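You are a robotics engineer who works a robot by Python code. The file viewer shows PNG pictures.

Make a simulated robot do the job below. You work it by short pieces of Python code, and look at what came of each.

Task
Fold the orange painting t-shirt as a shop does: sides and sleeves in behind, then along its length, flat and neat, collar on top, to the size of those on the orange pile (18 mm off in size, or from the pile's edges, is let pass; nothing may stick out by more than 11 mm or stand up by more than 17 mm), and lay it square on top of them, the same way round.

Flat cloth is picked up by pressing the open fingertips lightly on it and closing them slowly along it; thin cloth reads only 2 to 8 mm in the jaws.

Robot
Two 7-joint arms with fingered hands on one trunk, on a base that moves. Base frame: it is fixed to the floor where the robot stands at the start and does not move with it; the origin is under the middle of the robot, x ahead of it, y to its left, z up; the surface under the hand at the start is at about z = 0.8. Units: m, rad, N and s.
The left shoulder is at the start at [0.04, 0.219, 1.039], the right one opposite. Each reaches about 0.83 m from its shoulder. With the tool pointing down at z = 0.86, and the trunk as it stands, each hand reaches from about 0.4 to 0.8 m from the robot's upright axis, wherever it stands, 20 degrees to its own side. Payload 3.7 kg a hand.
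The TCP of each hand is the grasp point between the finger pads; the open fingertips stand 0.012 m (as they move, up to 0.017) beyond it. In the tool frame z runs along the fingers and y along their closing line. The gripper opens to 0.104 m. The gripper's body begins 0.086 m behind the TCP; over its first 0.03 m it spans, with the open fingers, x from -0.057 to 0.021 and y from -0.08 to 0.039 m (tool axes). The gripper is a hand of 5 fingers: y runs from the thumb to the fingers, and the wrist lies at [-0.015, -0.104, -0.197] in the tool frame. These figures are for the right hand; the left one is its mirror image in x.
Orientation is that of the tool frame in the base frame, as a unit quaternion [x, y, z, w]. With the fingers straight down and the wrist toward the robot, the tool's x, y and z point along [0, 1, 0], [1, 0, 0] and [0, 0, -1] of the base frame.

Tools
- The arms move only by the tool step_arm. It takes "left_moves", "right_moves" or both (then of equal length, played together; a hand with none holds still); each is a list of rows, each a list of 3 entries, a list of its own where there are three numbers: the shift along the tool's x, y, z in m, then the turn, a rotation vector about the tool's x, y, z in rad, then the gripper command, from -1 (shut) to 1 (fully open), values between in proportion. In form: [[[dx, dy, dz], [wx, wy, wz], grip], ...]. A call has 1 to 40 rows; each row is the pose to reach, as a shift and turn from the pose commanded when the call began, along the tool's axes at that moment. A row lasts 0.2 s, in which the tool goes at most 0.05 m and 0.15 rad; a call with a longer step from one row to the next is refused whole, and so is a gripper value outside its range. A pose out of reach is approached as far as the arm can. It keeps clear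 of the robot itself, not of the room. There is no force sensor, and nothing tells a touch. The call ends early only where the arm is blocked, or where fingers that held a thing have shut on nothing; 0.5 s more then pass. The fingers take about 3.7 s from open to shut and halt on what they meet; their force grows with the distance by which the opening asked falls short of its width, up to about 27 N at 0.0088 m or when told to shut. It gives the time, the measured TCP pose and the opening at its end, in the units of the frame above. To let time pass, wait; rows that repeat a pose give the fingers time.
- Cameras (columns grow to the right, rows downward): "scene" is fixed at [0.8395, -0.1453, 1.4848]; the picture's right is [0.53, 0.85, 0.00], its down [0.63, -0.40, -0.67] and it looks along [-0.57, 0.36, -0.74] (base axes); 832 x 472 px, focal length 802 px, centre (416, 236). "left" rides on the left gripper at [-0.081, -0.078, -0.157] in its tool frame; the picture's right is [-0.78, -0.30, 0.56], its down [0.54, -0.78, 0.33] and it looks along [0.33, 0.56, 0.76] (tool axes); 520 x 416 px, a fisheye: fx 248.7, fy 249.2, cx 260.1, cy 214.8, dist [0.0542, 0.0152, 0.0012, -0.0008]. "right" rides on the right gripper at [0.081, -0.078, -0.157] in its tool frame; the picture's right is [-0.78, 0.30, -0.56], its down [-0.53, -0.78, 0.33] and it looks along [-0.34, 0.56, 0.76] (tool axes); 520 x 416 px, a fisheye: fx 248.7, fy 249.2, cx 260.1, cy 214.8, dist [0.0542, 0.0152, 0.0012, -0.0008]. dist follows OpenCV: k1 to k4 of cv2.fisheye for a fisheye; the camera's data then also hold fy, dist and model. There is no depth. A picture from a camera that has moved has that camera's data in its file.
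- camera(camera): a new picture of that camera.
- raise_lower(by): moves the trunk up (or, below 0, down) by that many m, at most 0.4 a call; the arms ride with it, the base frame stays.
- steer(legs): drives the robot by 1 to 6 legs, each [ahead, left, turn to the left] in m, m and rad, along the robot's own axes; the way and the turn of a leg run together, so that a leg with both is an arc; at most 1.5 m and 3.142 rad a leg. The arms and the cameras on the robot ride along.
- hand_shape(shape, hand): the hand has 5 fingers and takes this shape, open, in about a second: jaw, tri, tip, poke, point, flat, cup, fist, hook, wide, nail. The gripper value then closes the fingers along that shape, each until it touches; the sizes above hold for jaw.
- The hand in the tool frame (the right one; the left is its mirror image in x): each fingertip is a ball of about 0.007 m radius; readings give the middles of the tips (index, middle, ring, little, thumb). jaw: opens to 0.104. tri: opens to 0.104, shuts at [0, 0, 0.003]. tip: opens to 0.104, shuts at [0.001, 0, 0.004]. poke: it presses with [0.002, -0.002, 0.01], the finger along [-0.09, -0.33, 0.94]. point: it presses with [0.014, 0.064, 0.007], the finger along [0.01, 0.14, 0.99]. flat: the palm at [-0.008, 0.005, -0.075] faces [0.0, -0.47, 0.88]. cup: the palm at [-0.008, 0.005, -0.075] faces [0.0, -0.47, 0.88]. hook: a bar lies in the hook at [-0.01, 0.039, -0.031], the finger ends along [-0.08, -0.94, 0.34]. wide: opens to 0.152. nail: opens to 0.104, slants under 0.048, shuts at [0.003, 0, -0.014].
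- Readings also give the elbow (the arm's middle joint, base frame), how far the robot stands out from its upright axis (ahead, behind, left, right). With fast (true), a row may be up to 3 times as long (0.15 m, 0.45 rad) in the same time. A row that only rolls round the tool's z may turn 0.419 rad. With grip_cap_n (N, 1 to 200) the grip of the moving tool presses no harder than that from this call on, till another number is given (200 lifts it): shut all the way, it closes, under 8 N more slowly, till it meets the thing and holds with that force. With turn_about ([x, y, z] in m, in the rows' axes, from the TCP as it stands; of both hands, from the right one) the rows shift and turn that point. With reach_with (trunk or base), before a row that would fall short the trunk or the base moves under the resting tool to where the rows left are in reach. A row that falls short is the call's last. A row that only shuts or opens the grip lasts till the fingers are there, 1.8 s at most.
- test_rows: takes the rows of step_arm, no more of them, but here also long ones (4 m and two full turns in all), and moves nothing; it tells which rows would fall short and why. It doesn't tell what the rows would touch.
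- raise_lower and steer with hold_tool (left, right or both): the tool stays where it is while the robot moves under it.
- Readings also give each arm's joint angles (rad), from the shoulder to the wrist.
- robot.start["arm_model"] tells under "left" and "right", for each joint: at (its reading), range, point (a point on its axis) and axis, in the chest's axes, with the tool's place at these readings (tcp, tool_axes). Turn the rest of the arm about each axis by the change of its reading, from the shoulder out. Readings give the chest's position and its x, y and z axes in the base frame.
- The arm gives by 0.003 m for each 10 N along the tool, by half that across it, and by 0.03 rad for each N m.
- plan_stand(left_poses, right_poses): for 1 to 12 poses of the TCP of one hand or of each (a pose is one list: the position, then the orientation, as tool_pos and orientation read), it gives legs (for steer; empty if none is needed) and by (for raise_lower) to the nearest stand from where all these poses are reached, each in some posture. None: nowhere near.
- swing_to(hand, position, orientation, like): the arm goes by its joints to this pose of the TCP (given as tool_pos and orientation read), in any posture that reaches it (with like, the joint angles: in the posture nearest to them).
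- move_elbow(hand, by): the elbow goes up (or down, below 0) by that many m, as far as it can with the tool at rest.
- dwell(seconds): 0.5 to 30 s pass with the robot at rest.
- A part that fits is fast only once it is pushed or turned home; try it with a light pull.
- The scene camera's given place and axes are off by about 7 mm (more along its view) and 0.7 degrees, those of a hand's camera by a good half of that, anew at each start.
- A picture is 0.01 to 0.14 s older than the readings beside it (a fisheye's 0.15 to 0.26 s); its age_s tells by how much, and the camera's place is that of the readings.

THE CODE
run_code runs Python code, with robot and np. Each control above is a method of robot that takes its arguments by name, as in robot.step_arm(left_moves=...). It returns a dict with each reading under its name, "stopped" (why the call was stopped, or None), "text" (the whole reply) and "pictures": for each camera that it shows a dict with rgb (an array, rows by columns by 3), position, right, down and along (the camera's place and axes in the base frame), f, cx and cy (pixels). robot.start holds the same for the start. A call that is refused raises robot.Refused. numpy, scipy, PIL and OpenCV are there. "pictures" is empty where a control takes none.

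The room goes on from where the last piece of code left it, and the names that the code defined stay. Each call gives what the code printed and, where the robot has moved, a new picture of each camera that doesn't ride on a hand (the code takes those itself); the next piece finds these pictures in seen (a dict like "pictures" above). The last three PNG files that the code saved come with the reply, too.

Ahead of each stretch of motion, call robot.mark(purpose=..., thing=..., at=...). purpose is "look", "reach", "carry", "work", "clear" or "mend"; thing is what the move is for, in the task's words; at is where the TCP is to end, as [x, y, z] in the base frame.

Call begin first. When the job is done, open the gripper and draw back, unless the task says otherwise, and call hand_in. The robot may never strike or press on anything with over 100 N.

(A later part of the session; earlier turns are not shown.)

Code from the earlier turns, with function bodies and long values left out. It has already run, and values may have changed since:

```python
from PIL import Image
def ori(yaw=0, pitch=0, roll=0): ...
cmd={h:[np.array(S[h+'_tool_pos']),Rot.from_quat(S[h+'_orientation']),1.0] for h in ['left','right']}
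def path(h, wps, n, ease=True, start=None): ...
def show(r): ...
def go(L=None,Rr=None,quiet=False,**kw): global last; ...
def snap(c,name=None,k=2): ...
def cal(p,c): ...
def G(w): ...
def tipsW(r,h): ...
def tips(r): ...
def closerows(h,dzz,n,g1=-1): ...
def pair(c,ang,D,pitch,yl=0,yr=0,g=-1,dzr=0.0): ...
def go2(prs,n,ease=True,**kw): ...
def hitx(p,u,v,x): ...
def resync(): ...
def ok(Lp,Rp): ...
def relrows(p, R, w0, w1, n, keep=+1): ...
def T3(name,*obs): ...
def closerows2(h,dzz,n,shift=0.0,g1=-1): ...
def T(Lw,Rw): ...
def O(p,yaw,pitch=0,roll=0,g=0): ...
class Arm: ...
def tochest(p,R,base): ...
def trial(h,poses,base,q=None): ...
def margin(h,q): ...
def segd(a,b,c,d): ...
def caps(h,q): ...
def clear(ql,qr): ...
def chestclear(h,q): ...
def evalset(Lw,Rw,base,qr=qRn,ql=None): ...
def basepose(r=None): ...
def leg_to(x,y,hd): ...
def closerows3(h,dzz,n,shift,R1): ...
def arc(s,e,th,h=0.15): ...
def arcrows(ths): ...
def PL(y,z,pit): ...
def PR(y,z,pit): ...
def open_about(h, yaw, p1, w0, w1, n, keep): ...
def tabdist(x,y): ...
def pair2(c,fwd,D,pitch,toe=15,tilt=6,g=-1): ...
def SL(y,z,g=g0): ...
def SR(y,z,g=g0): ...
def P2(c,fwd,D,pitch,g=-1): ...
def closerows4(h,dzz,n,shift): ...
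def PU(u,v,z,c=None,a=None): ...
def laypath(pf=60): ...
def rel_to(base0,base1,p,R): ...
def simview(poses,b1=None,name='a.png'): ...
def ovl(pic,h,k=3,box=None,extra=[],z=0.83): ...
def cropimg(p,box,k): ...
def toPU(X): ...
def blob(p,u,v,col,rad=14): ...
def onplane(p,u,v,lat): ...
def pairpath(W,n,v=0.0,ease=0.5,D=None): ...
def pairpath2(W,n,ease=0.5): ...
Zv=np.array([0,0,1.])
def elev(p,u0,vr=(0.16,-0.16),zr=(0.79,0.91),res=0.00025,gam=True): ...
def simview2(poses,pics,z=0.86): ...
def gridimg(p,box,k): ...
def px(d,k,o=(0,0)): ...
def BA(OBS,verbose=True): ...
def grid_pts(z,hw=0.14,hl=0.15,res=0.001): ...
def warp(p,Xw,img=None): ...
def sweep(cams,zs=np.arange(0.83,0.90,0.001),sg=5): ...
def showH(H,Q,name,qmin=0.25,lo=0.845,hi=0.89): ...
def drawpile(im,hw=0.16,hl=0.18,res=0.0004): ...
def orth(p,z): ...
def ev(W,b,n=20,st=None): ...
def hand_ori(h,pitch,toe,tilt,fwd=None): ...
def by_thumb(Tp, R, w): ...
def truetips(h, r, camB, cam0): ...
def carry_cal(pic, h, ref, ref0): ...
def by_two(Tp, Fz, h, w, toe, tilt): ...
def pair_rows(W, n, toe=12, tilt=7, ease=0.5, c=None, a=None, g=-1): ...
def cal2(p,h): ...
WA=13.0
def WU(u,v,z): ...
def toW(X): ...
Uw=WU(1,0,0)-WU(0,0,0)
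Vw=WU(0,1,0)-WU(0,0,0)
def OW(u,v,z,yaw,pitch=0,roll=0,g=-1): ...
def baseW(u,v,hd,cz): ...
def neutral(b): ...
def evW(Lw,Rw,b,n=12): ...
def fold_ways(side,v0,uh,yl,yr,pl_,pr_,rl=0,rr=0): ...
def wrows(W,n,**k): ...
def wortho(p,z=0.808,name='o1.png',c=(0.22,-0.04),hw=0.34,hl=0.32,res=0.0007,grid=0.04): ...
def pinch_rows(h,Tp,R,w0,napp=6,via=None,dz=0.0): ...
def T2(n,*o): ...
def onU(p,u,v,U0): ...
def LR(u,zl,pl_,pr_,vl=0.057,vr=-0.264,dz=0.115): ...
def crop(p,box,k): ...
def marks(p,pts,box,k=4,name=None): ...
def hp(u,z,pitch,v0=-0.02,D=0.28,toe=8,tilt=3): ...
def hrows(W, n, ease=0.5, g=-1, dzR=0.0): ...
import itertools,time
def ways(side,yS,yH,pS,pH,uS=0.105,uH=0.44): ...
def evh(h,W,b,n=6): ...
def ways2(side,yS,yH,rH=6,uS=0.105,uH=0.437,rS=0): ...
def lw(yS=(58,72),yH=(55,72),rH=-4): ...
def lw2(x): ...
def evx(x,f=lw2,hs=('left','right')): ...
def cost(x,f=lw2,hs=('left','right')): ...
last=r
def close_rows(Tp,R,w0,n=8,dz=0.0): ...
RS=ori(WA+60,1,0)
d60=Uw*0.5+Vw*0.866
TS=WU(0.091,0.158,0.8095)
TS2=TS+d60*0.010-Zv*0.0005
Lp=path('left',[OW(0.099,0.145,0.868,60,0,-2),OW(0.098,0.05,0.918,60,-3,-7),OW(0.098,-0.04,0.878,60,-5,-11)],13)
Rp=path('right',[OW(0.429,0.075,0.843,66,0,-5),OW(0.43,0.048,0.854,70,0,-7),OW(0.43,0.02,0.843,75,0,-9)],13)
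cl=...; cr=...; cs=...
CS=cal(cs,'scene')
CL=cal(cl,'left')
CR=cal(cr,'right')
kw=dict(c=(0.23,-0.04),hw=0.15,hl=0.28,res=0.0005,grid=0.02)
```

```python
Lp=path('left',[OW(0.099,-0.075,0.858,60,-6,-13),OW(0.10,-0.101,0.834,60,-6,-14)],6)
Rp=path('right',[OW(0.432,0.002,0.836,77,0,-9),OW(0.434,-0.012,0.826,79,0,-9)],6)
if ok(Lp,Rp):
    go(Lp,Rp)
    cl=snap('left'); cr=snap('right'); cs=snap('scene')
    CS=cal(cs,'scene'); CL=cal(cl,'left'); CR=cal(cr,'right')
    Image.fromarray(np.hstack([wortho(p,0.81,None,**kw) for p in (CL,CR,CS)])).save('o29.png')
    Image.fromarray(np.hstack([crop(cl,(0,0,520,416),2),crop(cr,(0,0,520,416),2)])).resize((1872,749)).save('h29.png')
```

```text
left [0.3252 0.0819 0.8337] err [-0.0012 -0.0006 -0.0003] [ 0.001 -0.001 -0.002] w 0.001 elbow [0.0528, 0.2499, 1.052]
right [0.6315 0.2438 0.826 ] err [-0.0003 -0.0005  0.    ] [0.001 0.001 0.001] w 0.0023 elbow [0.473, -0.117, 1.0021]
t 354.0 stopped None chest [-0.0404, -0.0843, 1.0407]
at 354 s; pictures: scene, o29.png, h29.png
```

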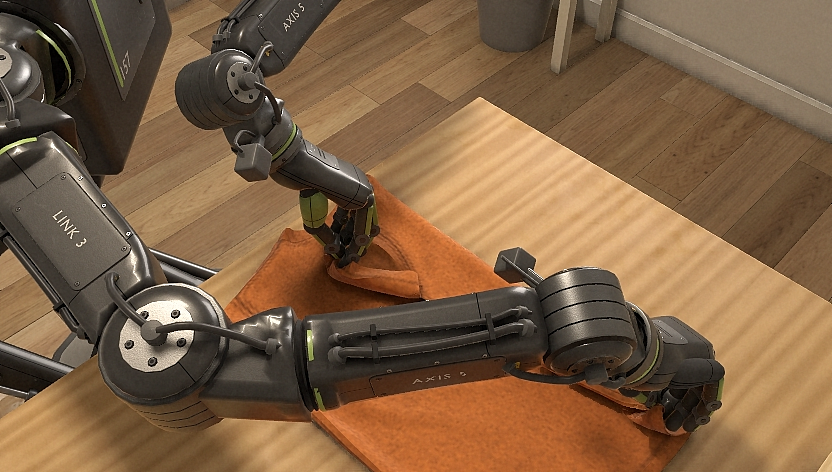

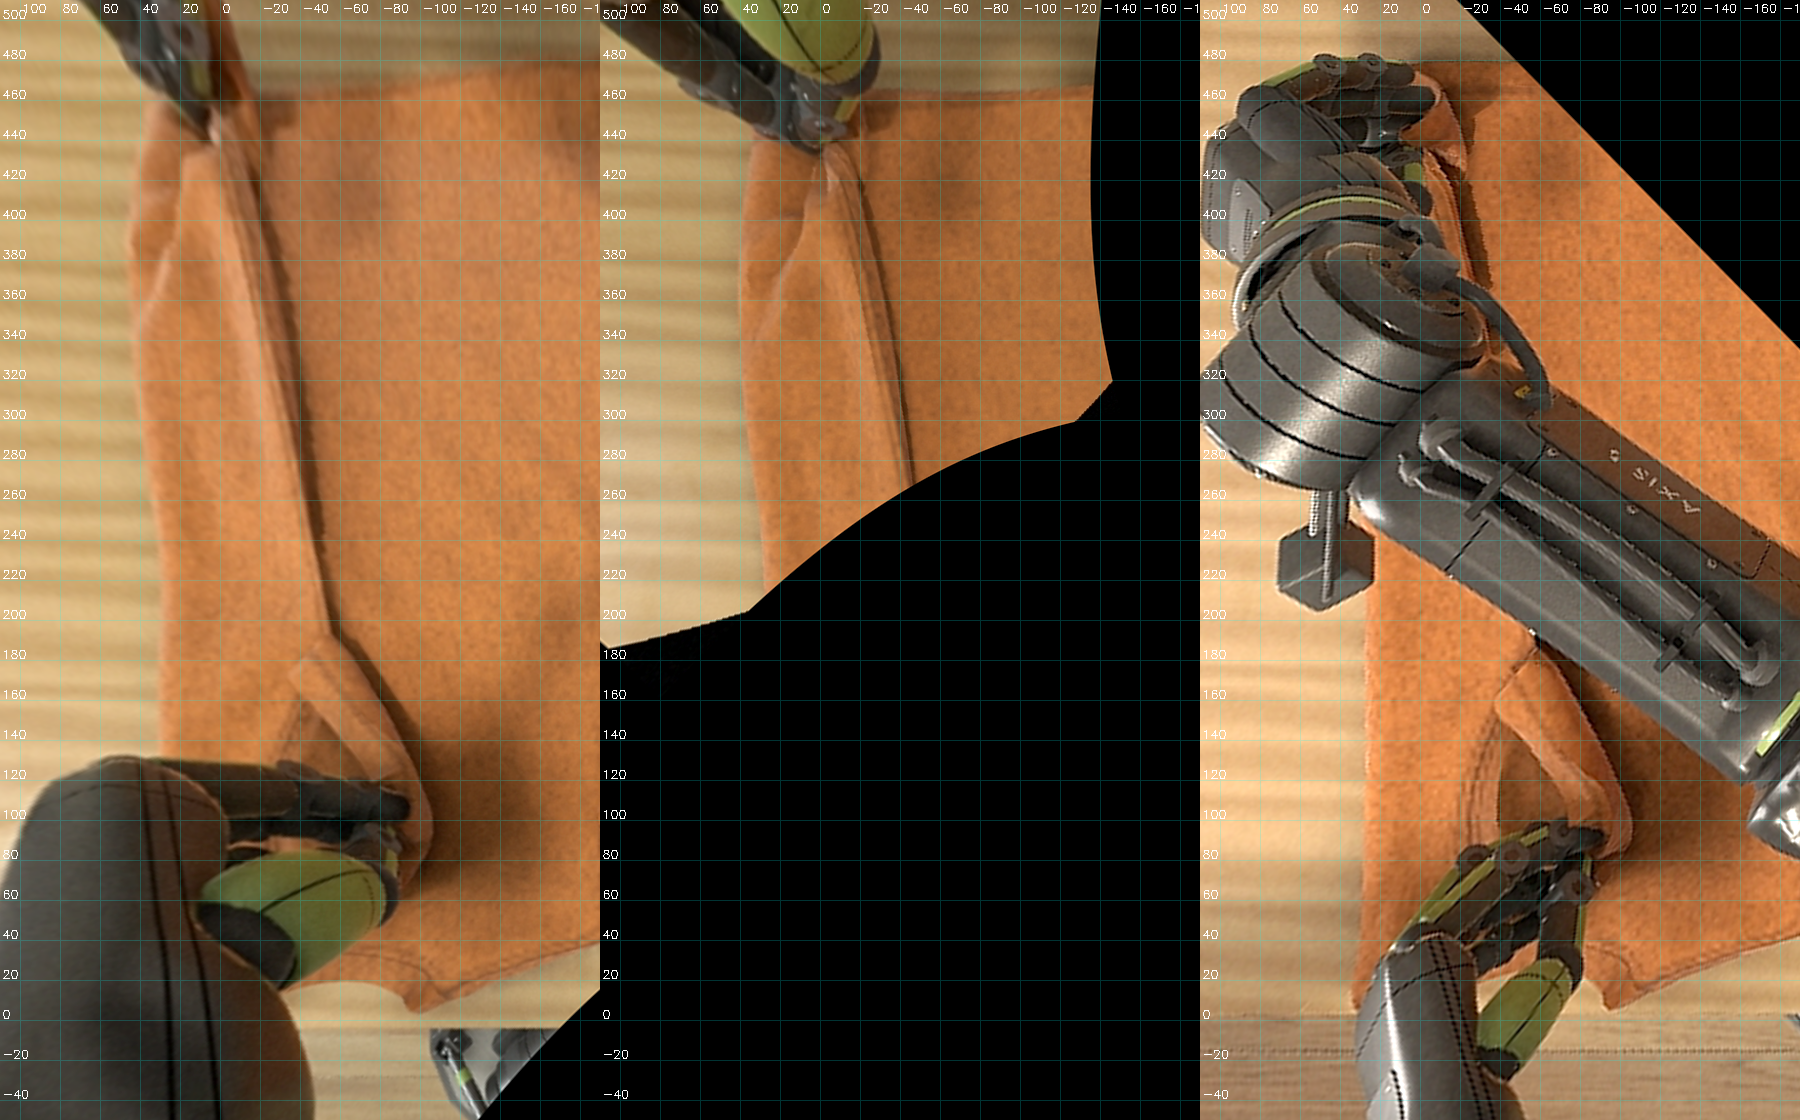

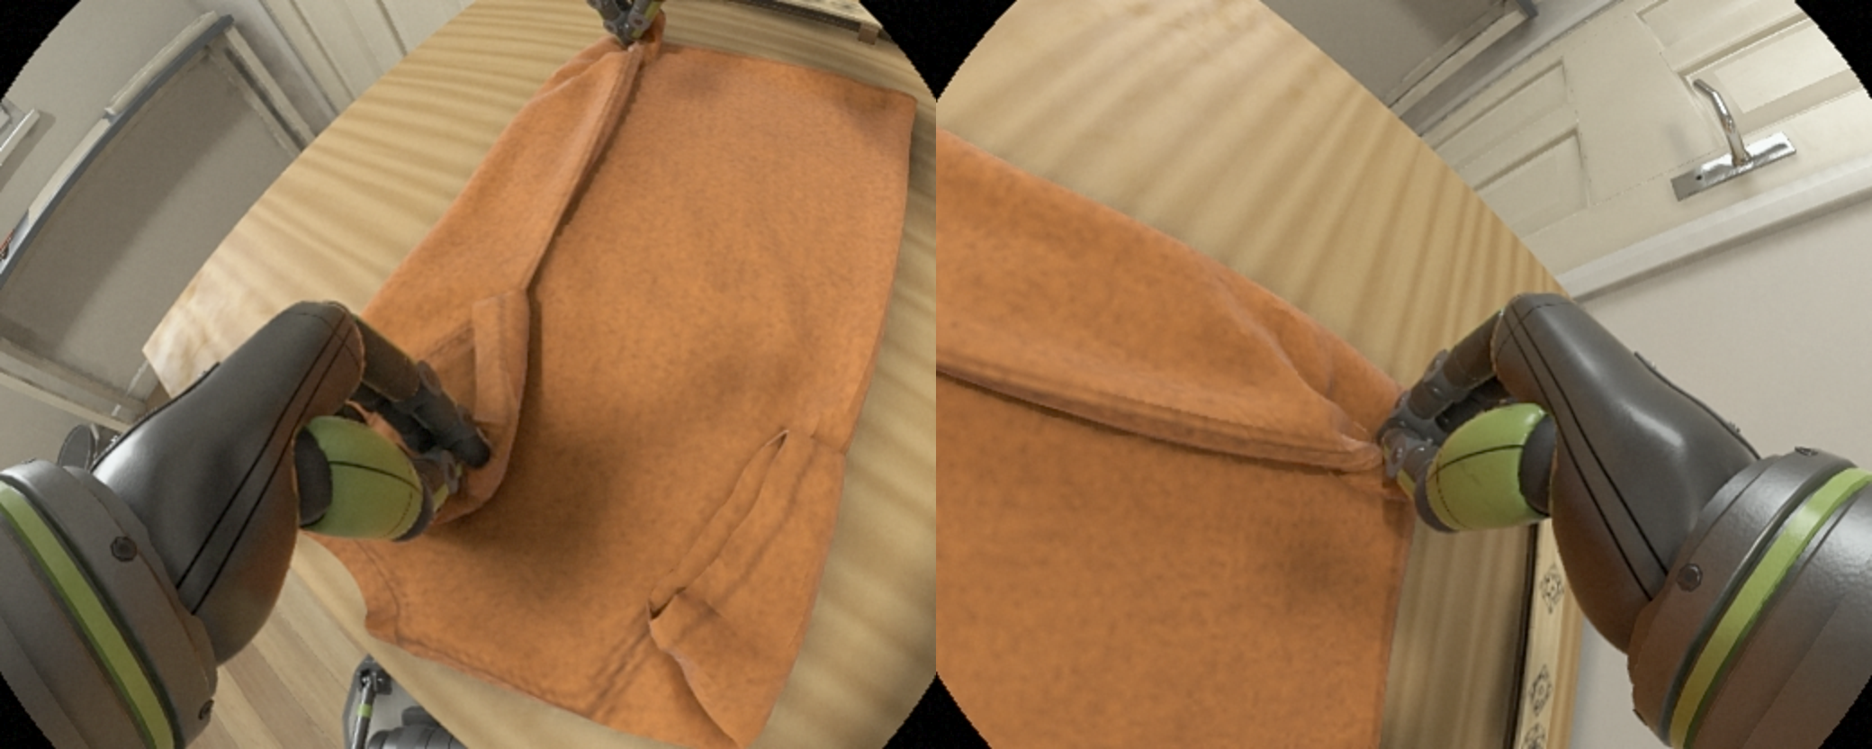

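```python
Lp=path('left',[OW(0.099,-0.06,0.885,60,-5,-12),OW(0.098,0.0,0.928,60,-4,-9),OW(0.098,0.032,0.932,60,-3,-8)],8)
Lp+=path('left',[OW(0.098,0.015,0.905,60,-3,-8),OW(0.098,-0.035,0.868,60,-5,-11),OW(0.099,-0.06,0.845,60,-6,-13)],8,start=Lp[-1])
Rp=path('right',[OW(0.434,-0.006,0.832,79,0,-9)],8); Rp+=path('right',[OW(0.435,-0.012,0.826,79,0,-9)],8,start=Rp[-1])
if ok(Lp,Rp):
    robot.mark(purpose='mend',thing='left side and sleeve of the orange t-shirt',at=[float(x) for x in WU(0.099,-0.072,0.832)])
    go(Lp,Rp)
    cl=snap('left'); cr=snap('right'); cs=snap('scene')
    CS=cal(cs,'scene'); CL=cal(cl,'left'); CR=cal(cr,'right')
    Image.fromarray(np.hstack([wortho(p,0.81,None,**kw) for p in (CL,CR,CS)])).save('o30.png')
```

```text
left [0.315  0.1223 0.8446] err [-0.0012  0.0001 -0.0004] [-0.004 -0.001  0.002] w 0.001 elbow [0.031, 0.2761, 1.0651]
right [0.6315 0.2447 0.8261] err [-0.0013  0.0001  0.0001] [ 0.001  0.001 -0.001] w 0.0023 elbow [0.473, -0.1161, 1.002]
t 357.8 stopped None chest [-0.0403, -0.0842, 1.0401]
at 358 s; pictures: scene, o30.png
```

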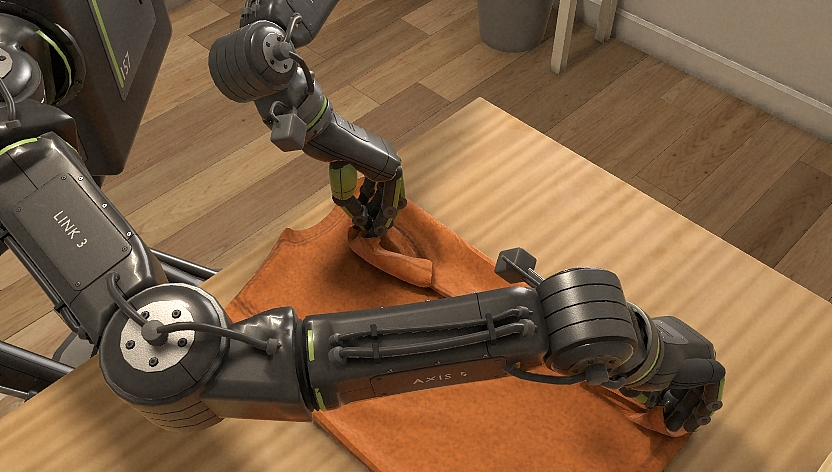

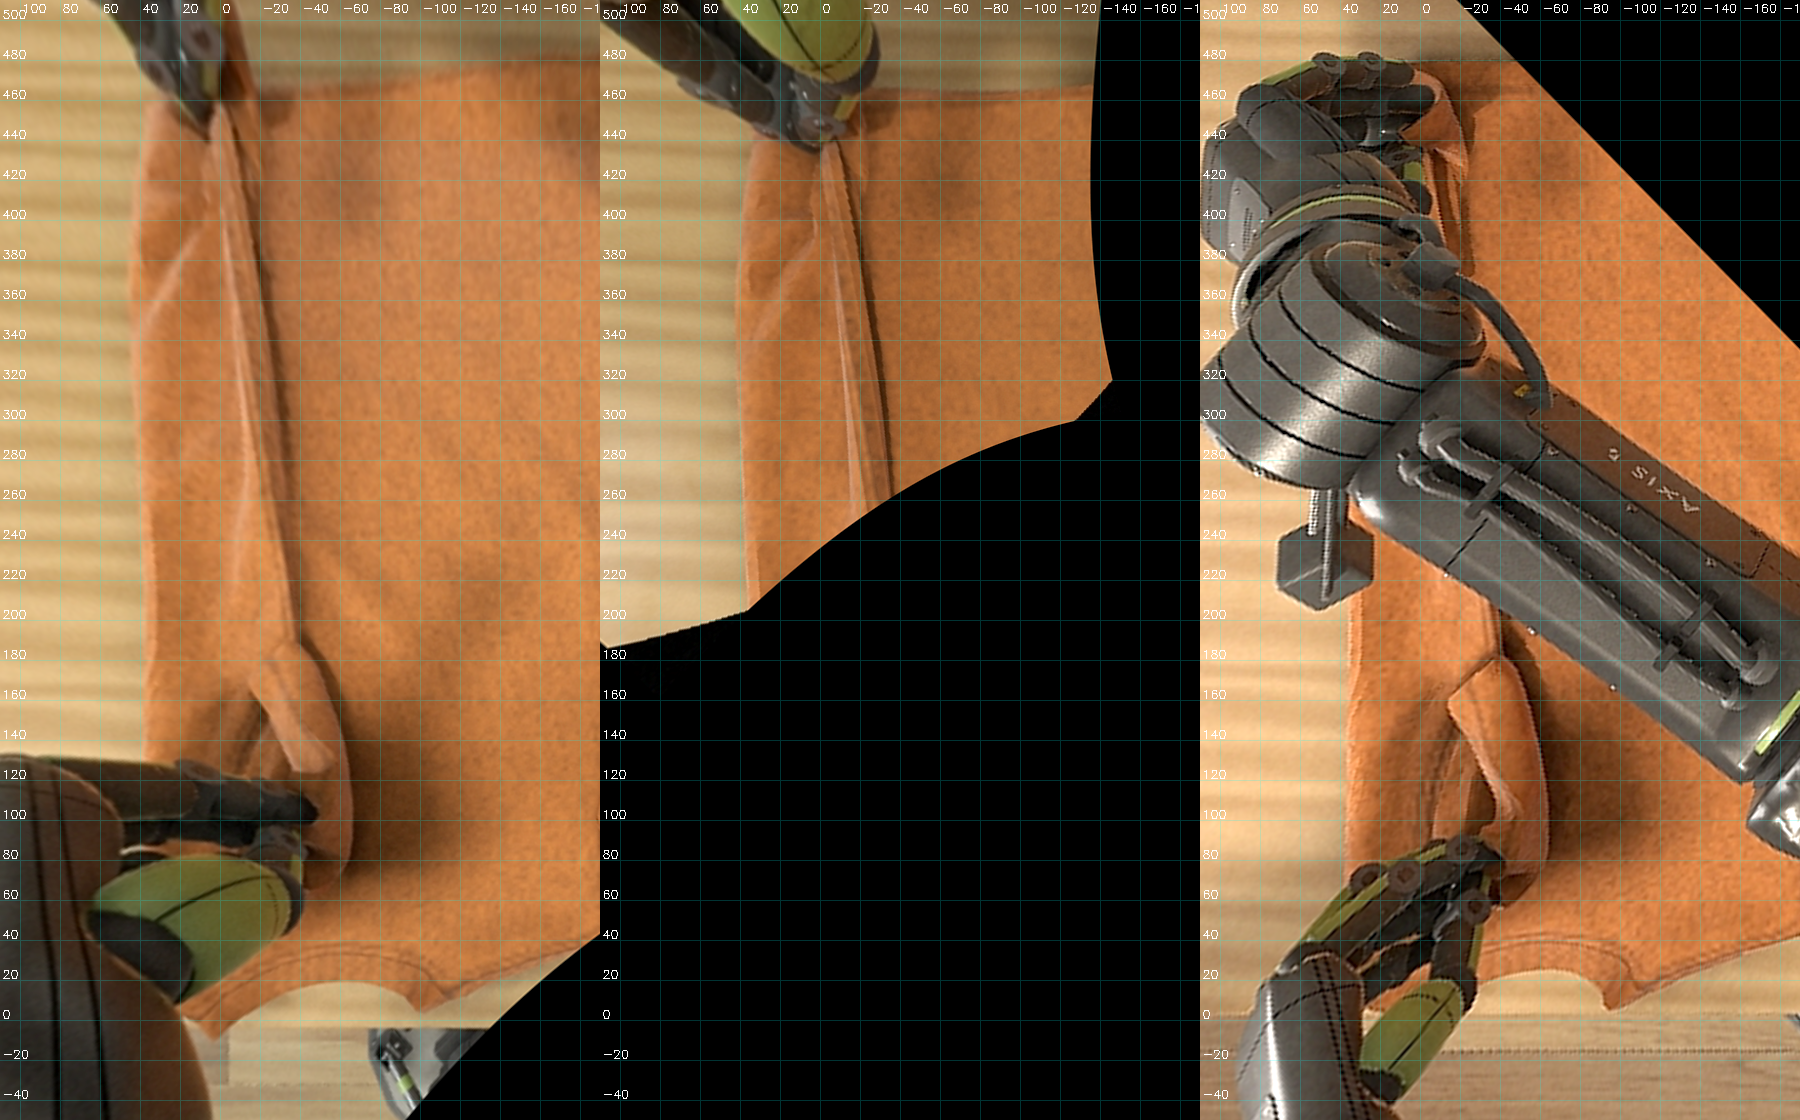

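```python
Lp=path('left',[OW(0.10,-0.077,0.827,60,-2,-12)],3); Rp=path('right',[OW(0.435,-0.014,0.822,79,0,-8)],3)
Lp+=relrows(Lp[-1][0],Lp[-1][1],0.0,0.032,4,keep=+1); Rp+=relrows(Rp[-1][0],Rp[-1][1],0.0,0.032,4,keep=+1)
pL=toW(Lp[-1][0]); pR=toW(Rp[-1][0])
Lp+=path('left',[OW(pL[0],pL[1]-0.02,0.834,58,-2,-11,G(0.038)),OW(pL[0]+0.0,pL[1]-0.02,0.87,55,0,-8,G(0.042)),OW(0.10,-0.02,0.93,40,6,0,G(0.042))],8,start=Lp[-1])
Rp+=path('right',[OW(pR[0],pR[1]-0.012,0.832,78,0,-8,G(0.038)),OW(pR[0]-0.005,pR[1]-0.03,0.87,72,2,-6,G(0.042)),OW(0.37,-0.16,0.93,50,6,0,G(0.042))],8,start=Rp[-1])
if ok(Lp,Rp):
    robot.mark(purpose='clear',thing='left side and sleeve of the orange t-shirt',at=[float(x) for x in Lp[-1][0]])
    go(Lp,Rp)
    cl=snap('left'); cr=snap('right'); cs=snap('scene')
    CS=cal(cs,'scene'); CL=cal(cl,'left'); CR=cal(cr,'right')
    kw=dict(c=(0.23,-0.07),hw=0.15,hl=0.28,res=0.0005,grid=0.02)
    Image.fromarray(np.hstack([wortho(p,0.81,None,**kw) for p in (CL,CR,CS)])).save('o31.png')
    Image.fromarray(np.hstack([crop(cl,(0,0,520,416),2),crop(cr,(0,0,520,416),2)])).resize((1872,749)).save('h31.png')
```

```text
left [0.3073 0.1613 0.9294] err [-0.0009 -0.0001 -0.0006] [ 0.002  0.001 -0.002] w 0.0413 elbow [0.009, 0.2779, 1.14]
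right [0.6016 0.0853 0.9299] err [-0.0011 -0.0004 -0.0001] [-0.001 -0.002  0.002] w 0.0403 elbow [0.453, -0.2962, 1.042]
t 361.5 stopped None chest [-0.0406, -0.0852, 1.0408]
at 362 s; pictures: scene, o31.png, h31.png
```

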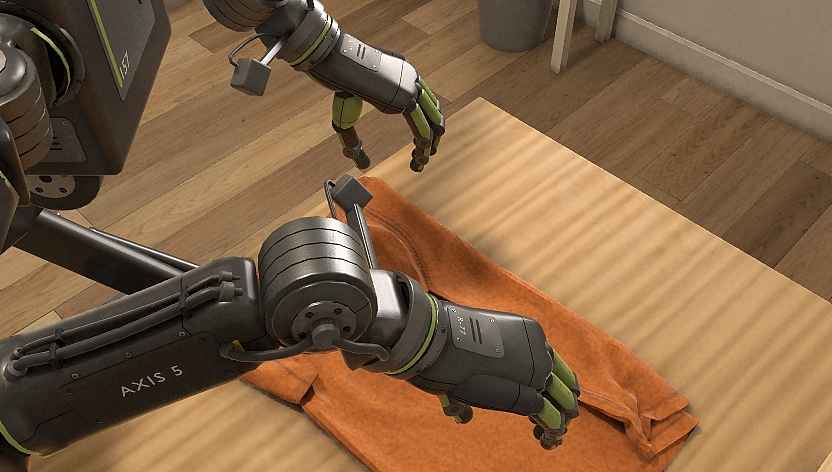

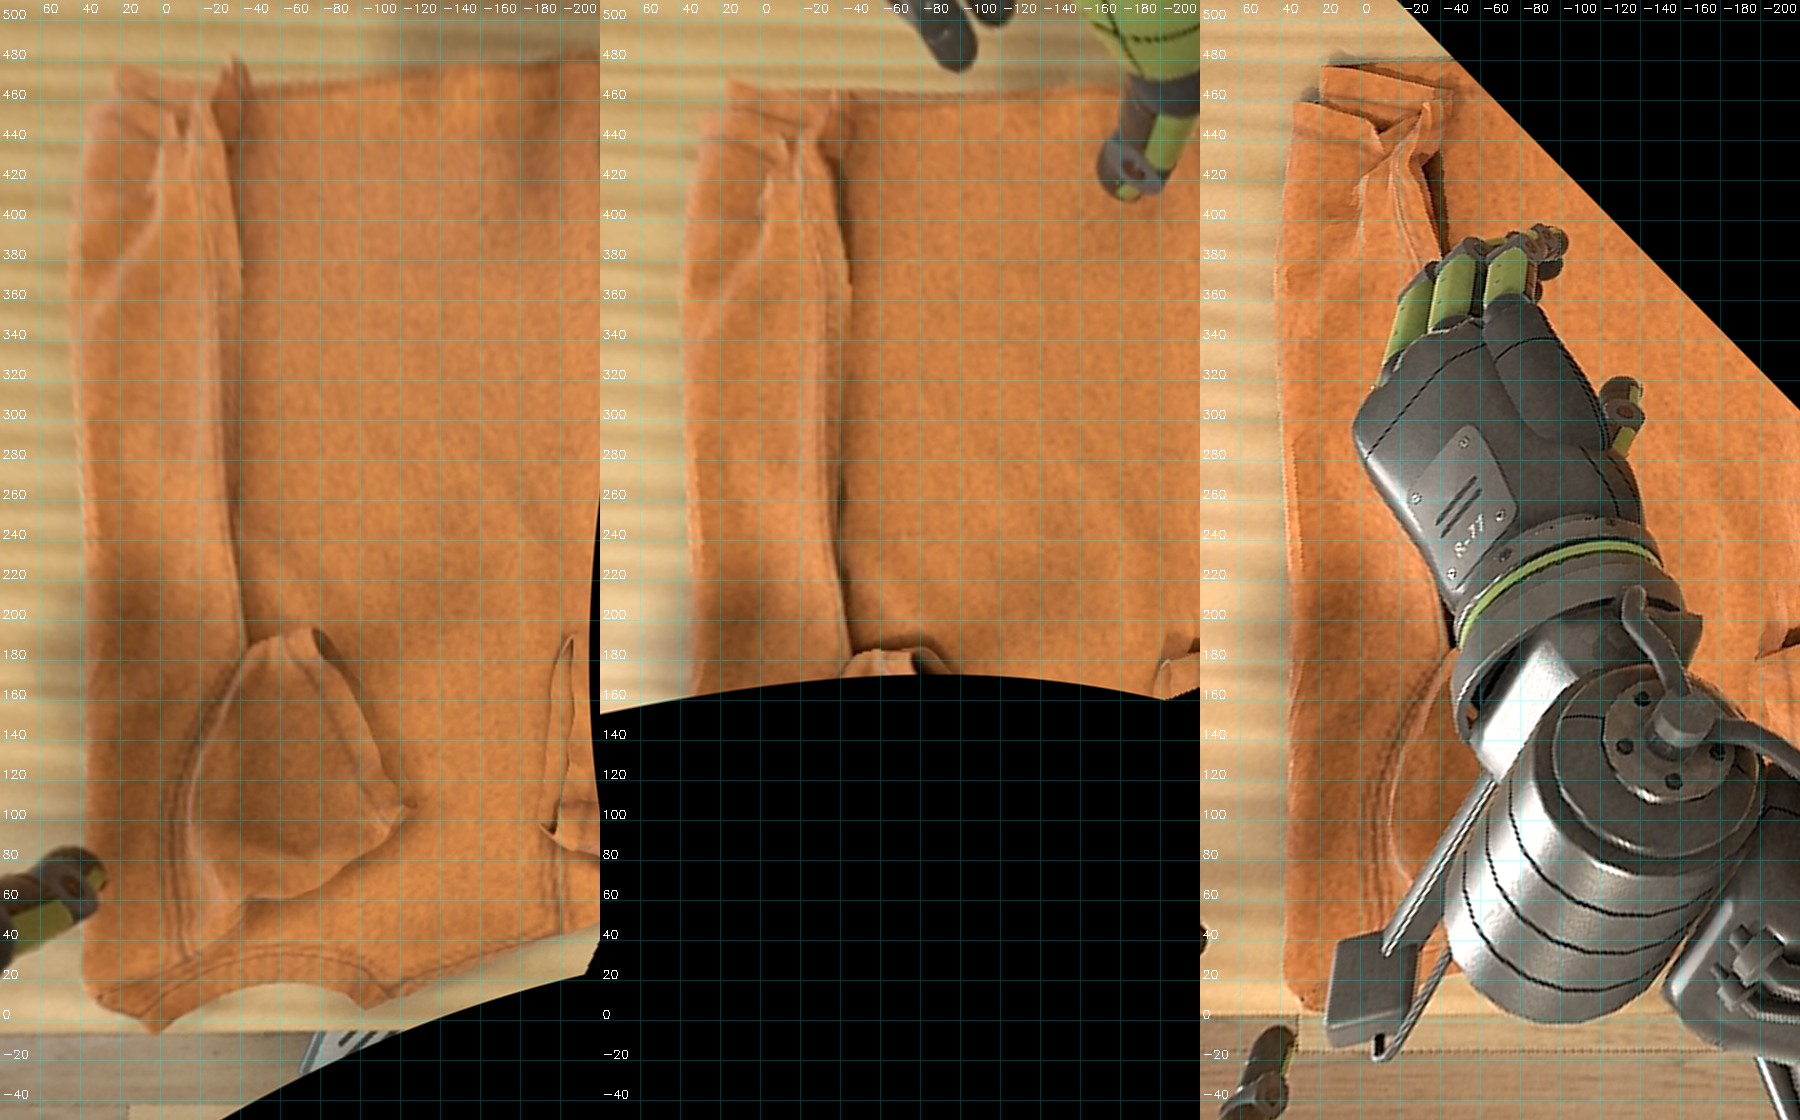

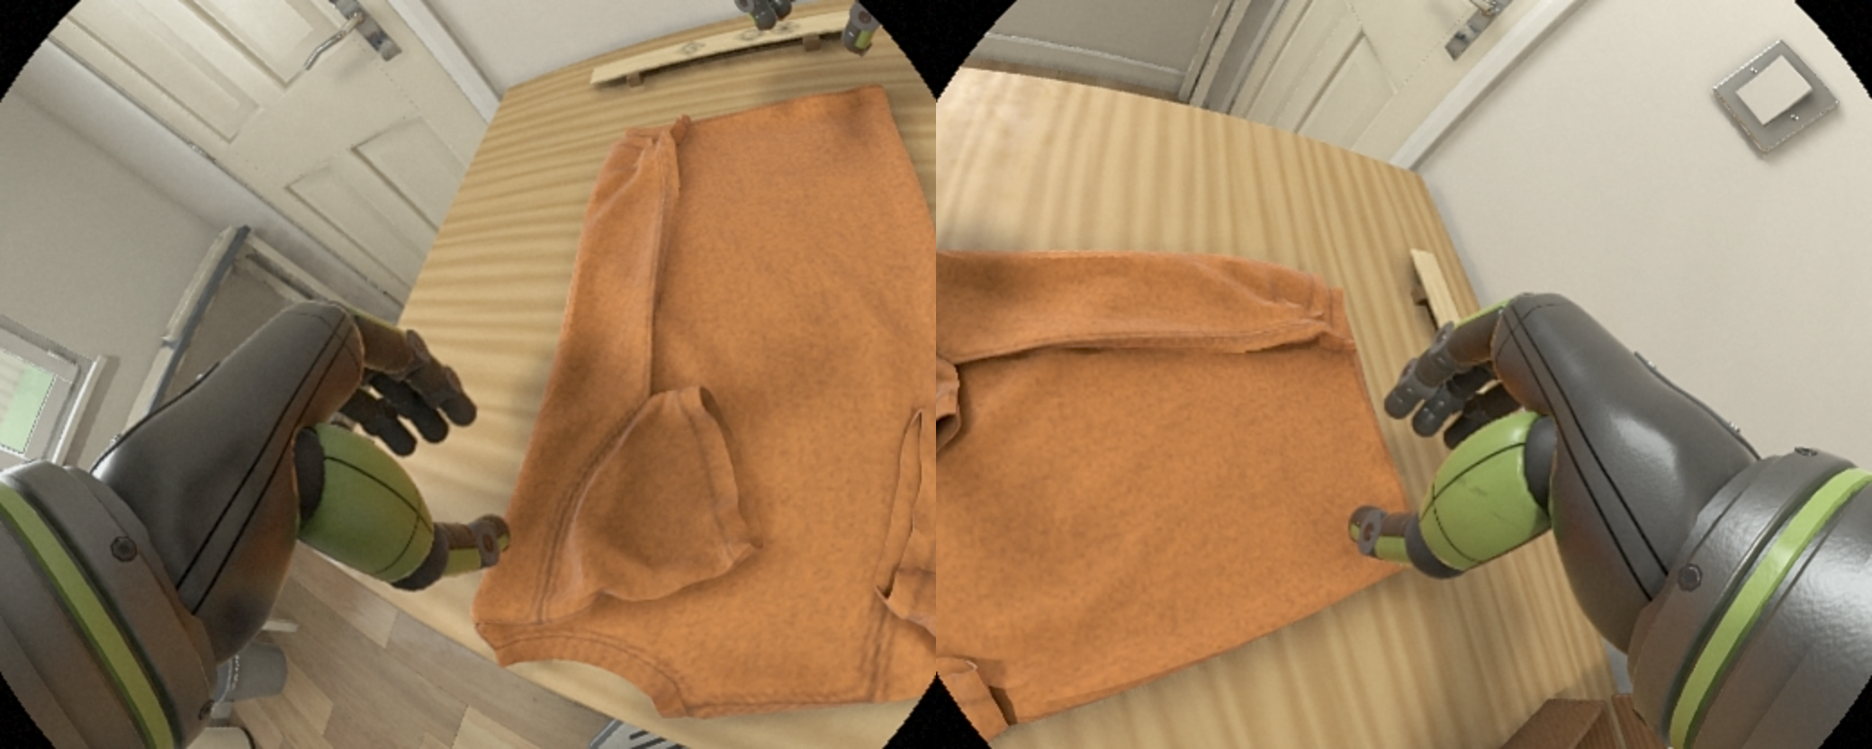

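```python
def rw(yS1=-62,yH1=-78):
    S=[by_thumb(WU(0.098,-0.229,0.81),ori(WA-60,0,0),0.042),OW(0.102,-0.236,0.812,-60),OW(0.102,-0.15,0.885,(yS1-60)/2,-2,6),OW(0.102,-0.065,0.83,yS1,-3,10)]
    H=[by_thumb(WU(0.412,-0.187,0.81),ori(WA-64,0,3),0.046),OW(0.416,-0.194,0.812,-64,0,3),OW(0.416,-0.15,0.852,(yH1-64)/2,0,6),OW(0.416,-0.10,0.824,yH1,0,8)]
    return S,H
for vb,hd in itertools.product((0.04,0.07,0.10),(-38,-42,-46)):
    S,H=rw(-70); b=baseW(-0.297,vb,hd,1.04)
    e,m,c_,oL=evh('left',H,b,9); e2,m2,c2,oR=evh('right',S,b,9); cl_=min(clear(a[0],b_[0]) for a,b_ in zip(oL,oR))
    print(vb,hd,f'hem {e:.3f}/{m:.2f}  sleeve {e2:.3f}/{m2:.2f}/{c2:.2f} arms {cl_:.3f}')
Image.fromarray(crop(cs,(520,330,730,472),7)).save('s32.png')
```

```text
0.04 -38 hem 0.000/0.46  sleeve 0.000/0.09/0.12 arms 0.096
0.04 -42 hem 0.000/0.67  sleeve 0.000/0.03/0.11 arms 0.090
0.04 -46 hem 0.000/0.81  sleeve 0.011/0.03/0.11 arms 0.090
0.07 -38 hem 0.006/0.10  sleeve 0.000/0.18/0.14 arms 0.095
0.07 -42 hem 0.000/0.44  sleeve 0.000/0.12/0.13 arms 0.109
0.07 -46 hem 0.000/0.65  sleeve 0.000/0.06/0.12 arms 0.103
0.1 -38 hem 0.037/0.10  sleeve 0.000/0.27/0.15 arms 0.090
0.1 -42 hem 0.009/0.16  sleeve 0.000/0.20/0.15 arms 0.106
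0.1 -46 hem 0.000/0.40  sleeve 0.000/0.14/0.14 arms 0.122
at 362 s; pictures: s32.png
```

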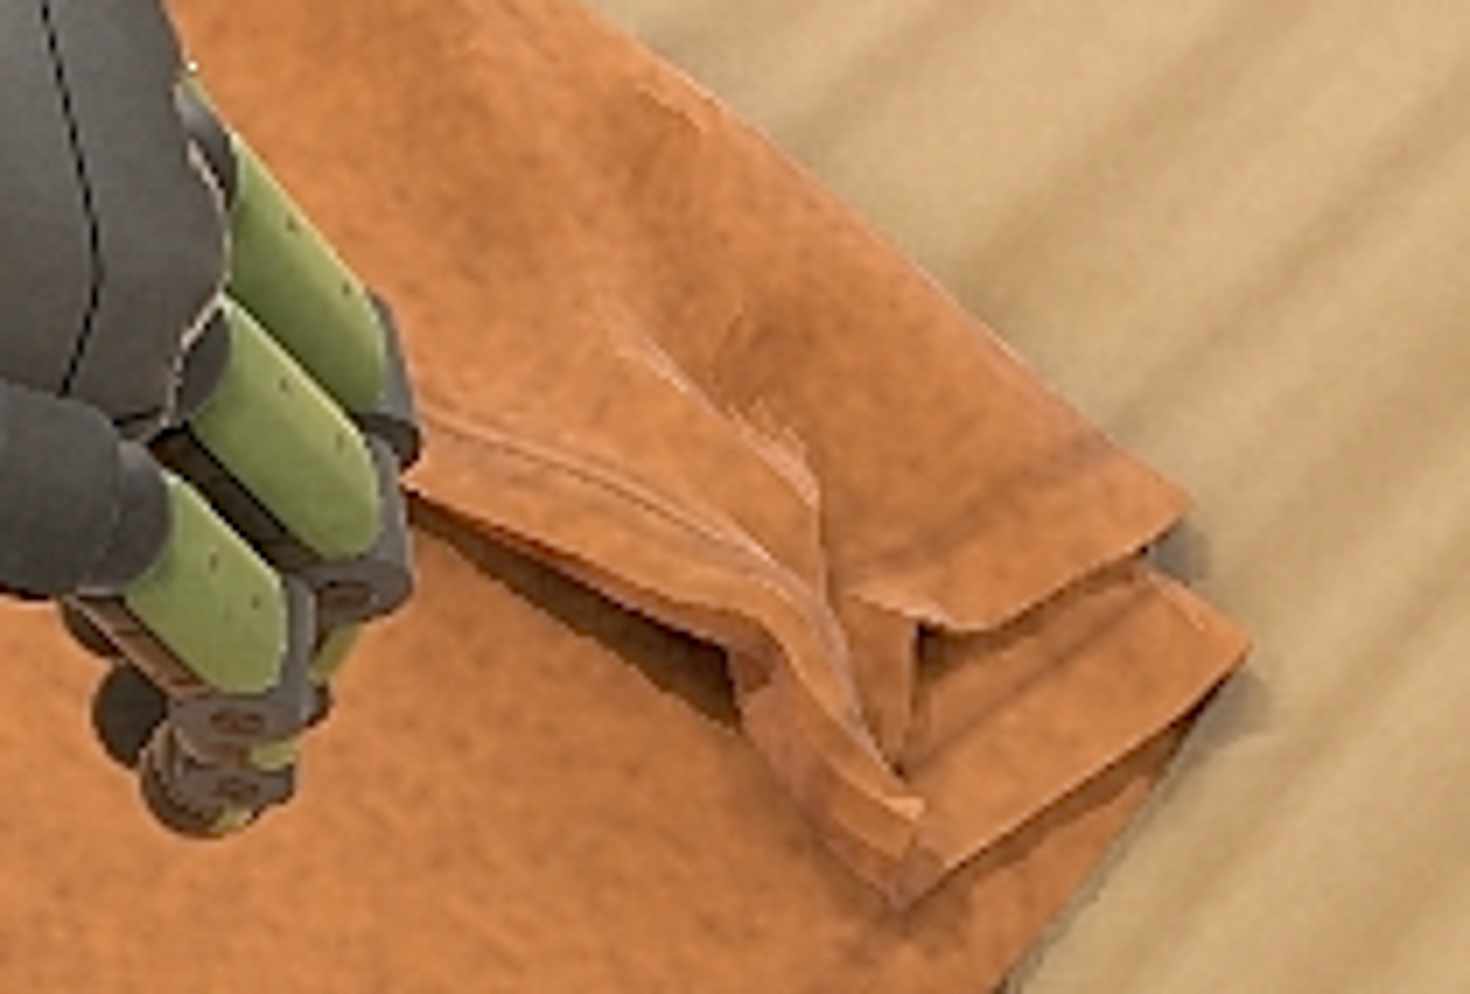

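```python
b=baseW(-0.297,0.062,-41,1.04); leg=leg_to(b[0],b[1],b[2]); print(leg)
robot.mark(purpose='reach',thing='right side and sleeve of the orange t-shirt',at=[float(x) for x in WU(0.102,-0.236,0.81)])
r=robot.steer(legs=[leg]); last=r; print(r['stopped'],basepose(),toW(np.array([*basepose()[:2],0]))); resync(); show(r)
print(toW(cmd['left'][0]),toW(cmd['right'][0]))
cs=snap('scene'); CS=cal(cs,'scene')
wortho(CS,0.81,'o33.png',c=(0.23,-0.10),hw=0.19,hl=0.28,res=0.0005,grid=0.02);
```

```text
[0.010772329319174413, 0.2670737832634024, -1.4896921905584124]
None (-0.0962, 0.1563, np.float64(-28.36141085897575), 1.0407) [-0.29516038  0.06598022  0.        ]
left [ 0.0005  0.0002 -0.0001]
right [ 0.0005  0.0004 -0.0001]
left [ 0.1758 -0.1789  0.9298] err [-0.0005 -0.0002  0.0001] [0. 0. 0.] w 0.0413 elbow [0.2689, 0.1271, 1.1398]
right [ 0.1225 -0.4783  0.9298] err [-0.0005 -0.0004  0.0001] [0. 0. 0.] w 0.0403 elbow [-0.2689, -0.3589, 1.042]
t 365.7 stopped None chest [-0.0961, 0.1495, 1.0407]
[-0.10502634 -0.32167987  0.92974606] [-0.2242217  -0.6013281   0.92967448]
at 366 s; pictures: scene, o33.png
```

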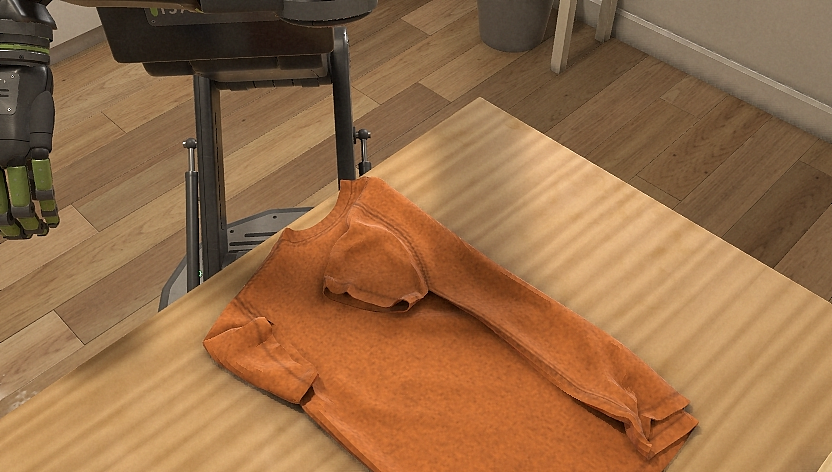

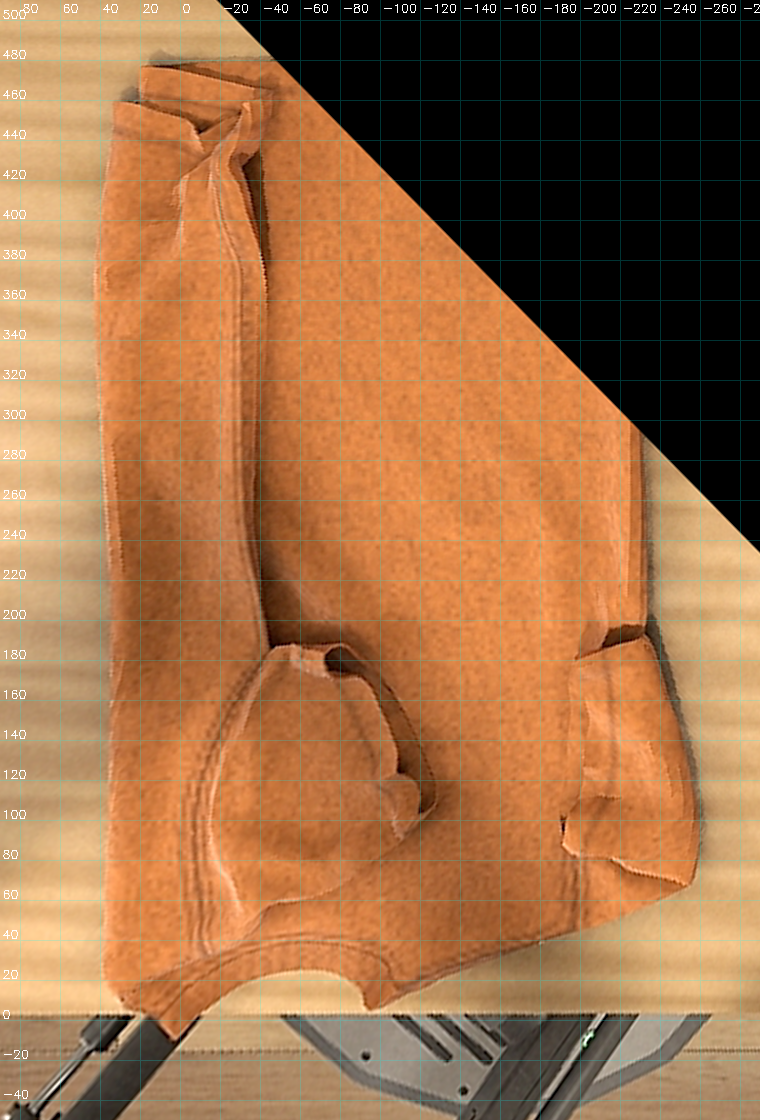

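```python
RS=ori(WA-60,0,0); RH=ori(WA-64,0.5,3)
TS=WU(0.10,-0.231,0.807); TH=WU(0.412,-0.187,0.8095)
aS=by_thumb(TS+Zv*0.035,RS,0.042); aH=by_thumb(TH+Zv*0.035,RH,0.046)
Lp=path('left',[OW(0.16,-0.24,0.93,-52,4,1,G(0.044)),OW(0.36,-0.205,0.89,-61,2,2,G(0.046)),aH],18); Rp=path('right',[OW(-0.04,-0.40,0.925,-45,4,0,G(0.042)),OW(0.07,-0.29,0.88,-56,1,0,G(0.042)),aS],18)
L2=path('left',[by_thumb(TH,RH,0.046),by_thumb(TH,RH,0.0)],4,start=aH); R2=path('right',[by_thumb(TS,RS,0.042),by_thumb(TS,RS,0.0)],4,start=aS)
S,H=rw(-70)
L2+=path('left',H[2:],12,start=L2[-1]); R2+=path('right',S[2:],12,start=R2[-1])
if ok(Lp+L2,Rp+R2):
    go(Lp,Rp)
    cs=snap('scene'); cl=snap('left'); cr=snap('right'); CL=cal(cl,'left'); CR=cal(cr,'right')
    tl=tipsW(last,'left').copy(); tl[:,2]=0.808; tr=tipsW(last,'right').copy(); tr[:,2]=0.806
    Image.fromarray(np.hstack([marks(CL,tl,(180,150,460,400),3),marks(CR,tr,(60,150,340,400),3)])).save('h34.png')
```

```text
left [0.668  0.0454 0.8461] err [-0.0008  0.0003 -0.0012] [-0.003 -0.001 -0.003] w 0.0446 elbow [0.3591, 0.2969, 1.038]
right [ 0.3752 -0.0656  0.8444] err [ 0.0001 -0.0006 -0.0001] [-0.001  0.002  0.001] w 0.0403 elbow [0.1062, -0.227, 1.0221]
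t 370.4 stopped None chest [-0.0926, 0.1524, 1.0403]
at 370 s; pictures: scene, h34.png
```

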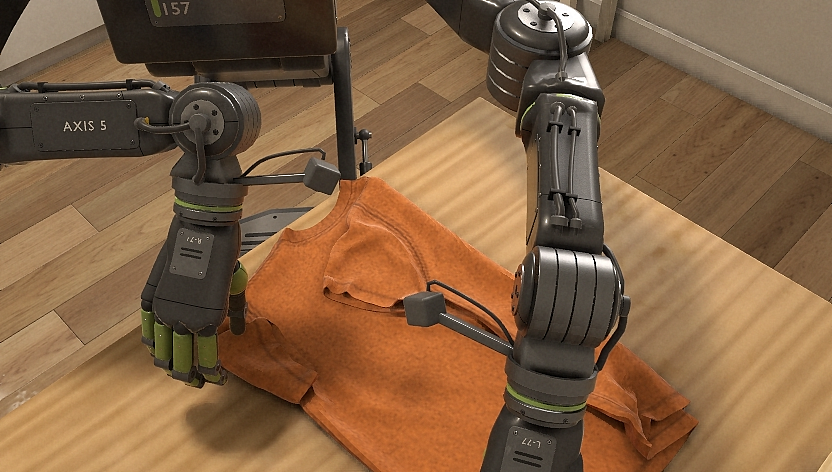

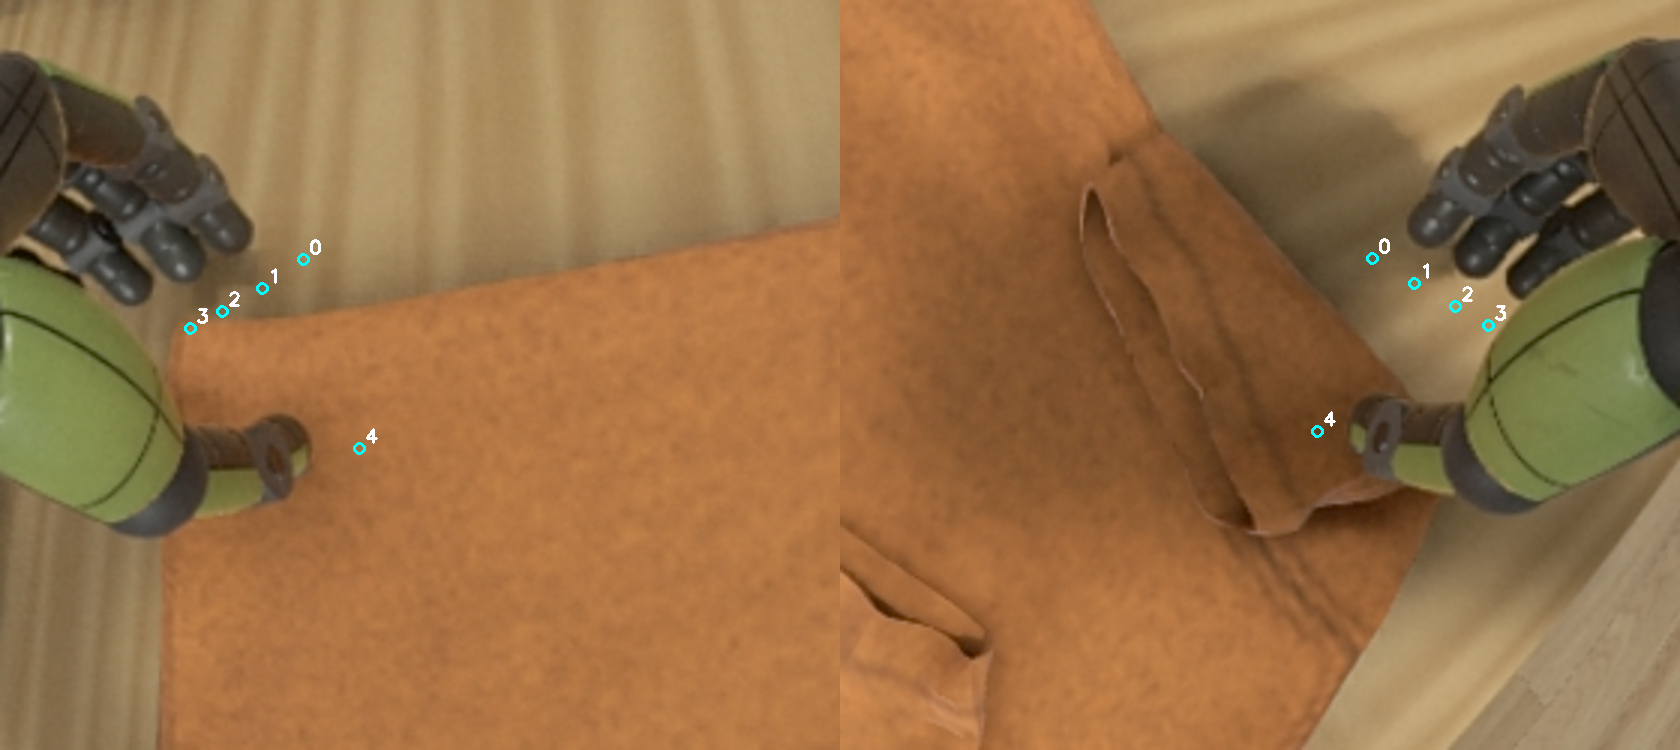

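```python
TS=WU(0.099,-0.230,0.807); TH=WU(0.412,-0.191,0.809); RH=ori(WA-66,0.5,2)
Lp=path('left',[by_thumb(TH,RH,0.046)],3); Rp=path('right',[by_thumb(TS,RS,0.042)],3)
Lp+=close_rows(TH,RH,0.046); Rp+=close_rows(TS,RS,0.042)
if ok(Lp,Rp):
    robot.mark(purpose='work',thing='right side and sleeve of the orange t-shirt',at=[float(x) for x in WU(0.102,-0.065,0.83)])
    go(Lp,Rp); print(last['left_fingertips'],last['right_fingertips'])
    cl=snap('left'); cr=snap('right')
    Image.fromarray(np.hstack([crop(cl,(180,150,460,400),3),crop(cr,(60,150,340,400),3)])).save('h35.png')
```

```text
left [0.6547 0.0571 0.8147] err [-0.001  -0.0011  0.0031] [-0.01  -0.003 -0.004] w 0.0036 elbow [0.36, 0.3248, 1.0229]
right [ 0.3602 -0.0509  0.812 ] err [-0.     -0.0013  0.0025] [-0.006  0.004 -0.001] w 0.004 elbow [0.105, -0.2232, 1.0001]
t 373.5 stopped None chest [-0.0943, 0.1525, 1.0412]
[[-0.0132, 0.0043, 0.0031], [0.0117, 0.0102, 0.0043], [0.0277, 0.0042, 0.0003], [0.0427, 0.0061, -0.012], [0.0001, -0.0026, -0.0012]] [[0.0081, 0.0101, 0.0035], [-0.011, 0.0043, 0.0018], [-0.0276, 0.0024, 0.0005], [-0.0436, 0.0049, -0.012], [0.0033, -0.002, -0.0001]]
at 374 s; pictures: scene, h35.png
```

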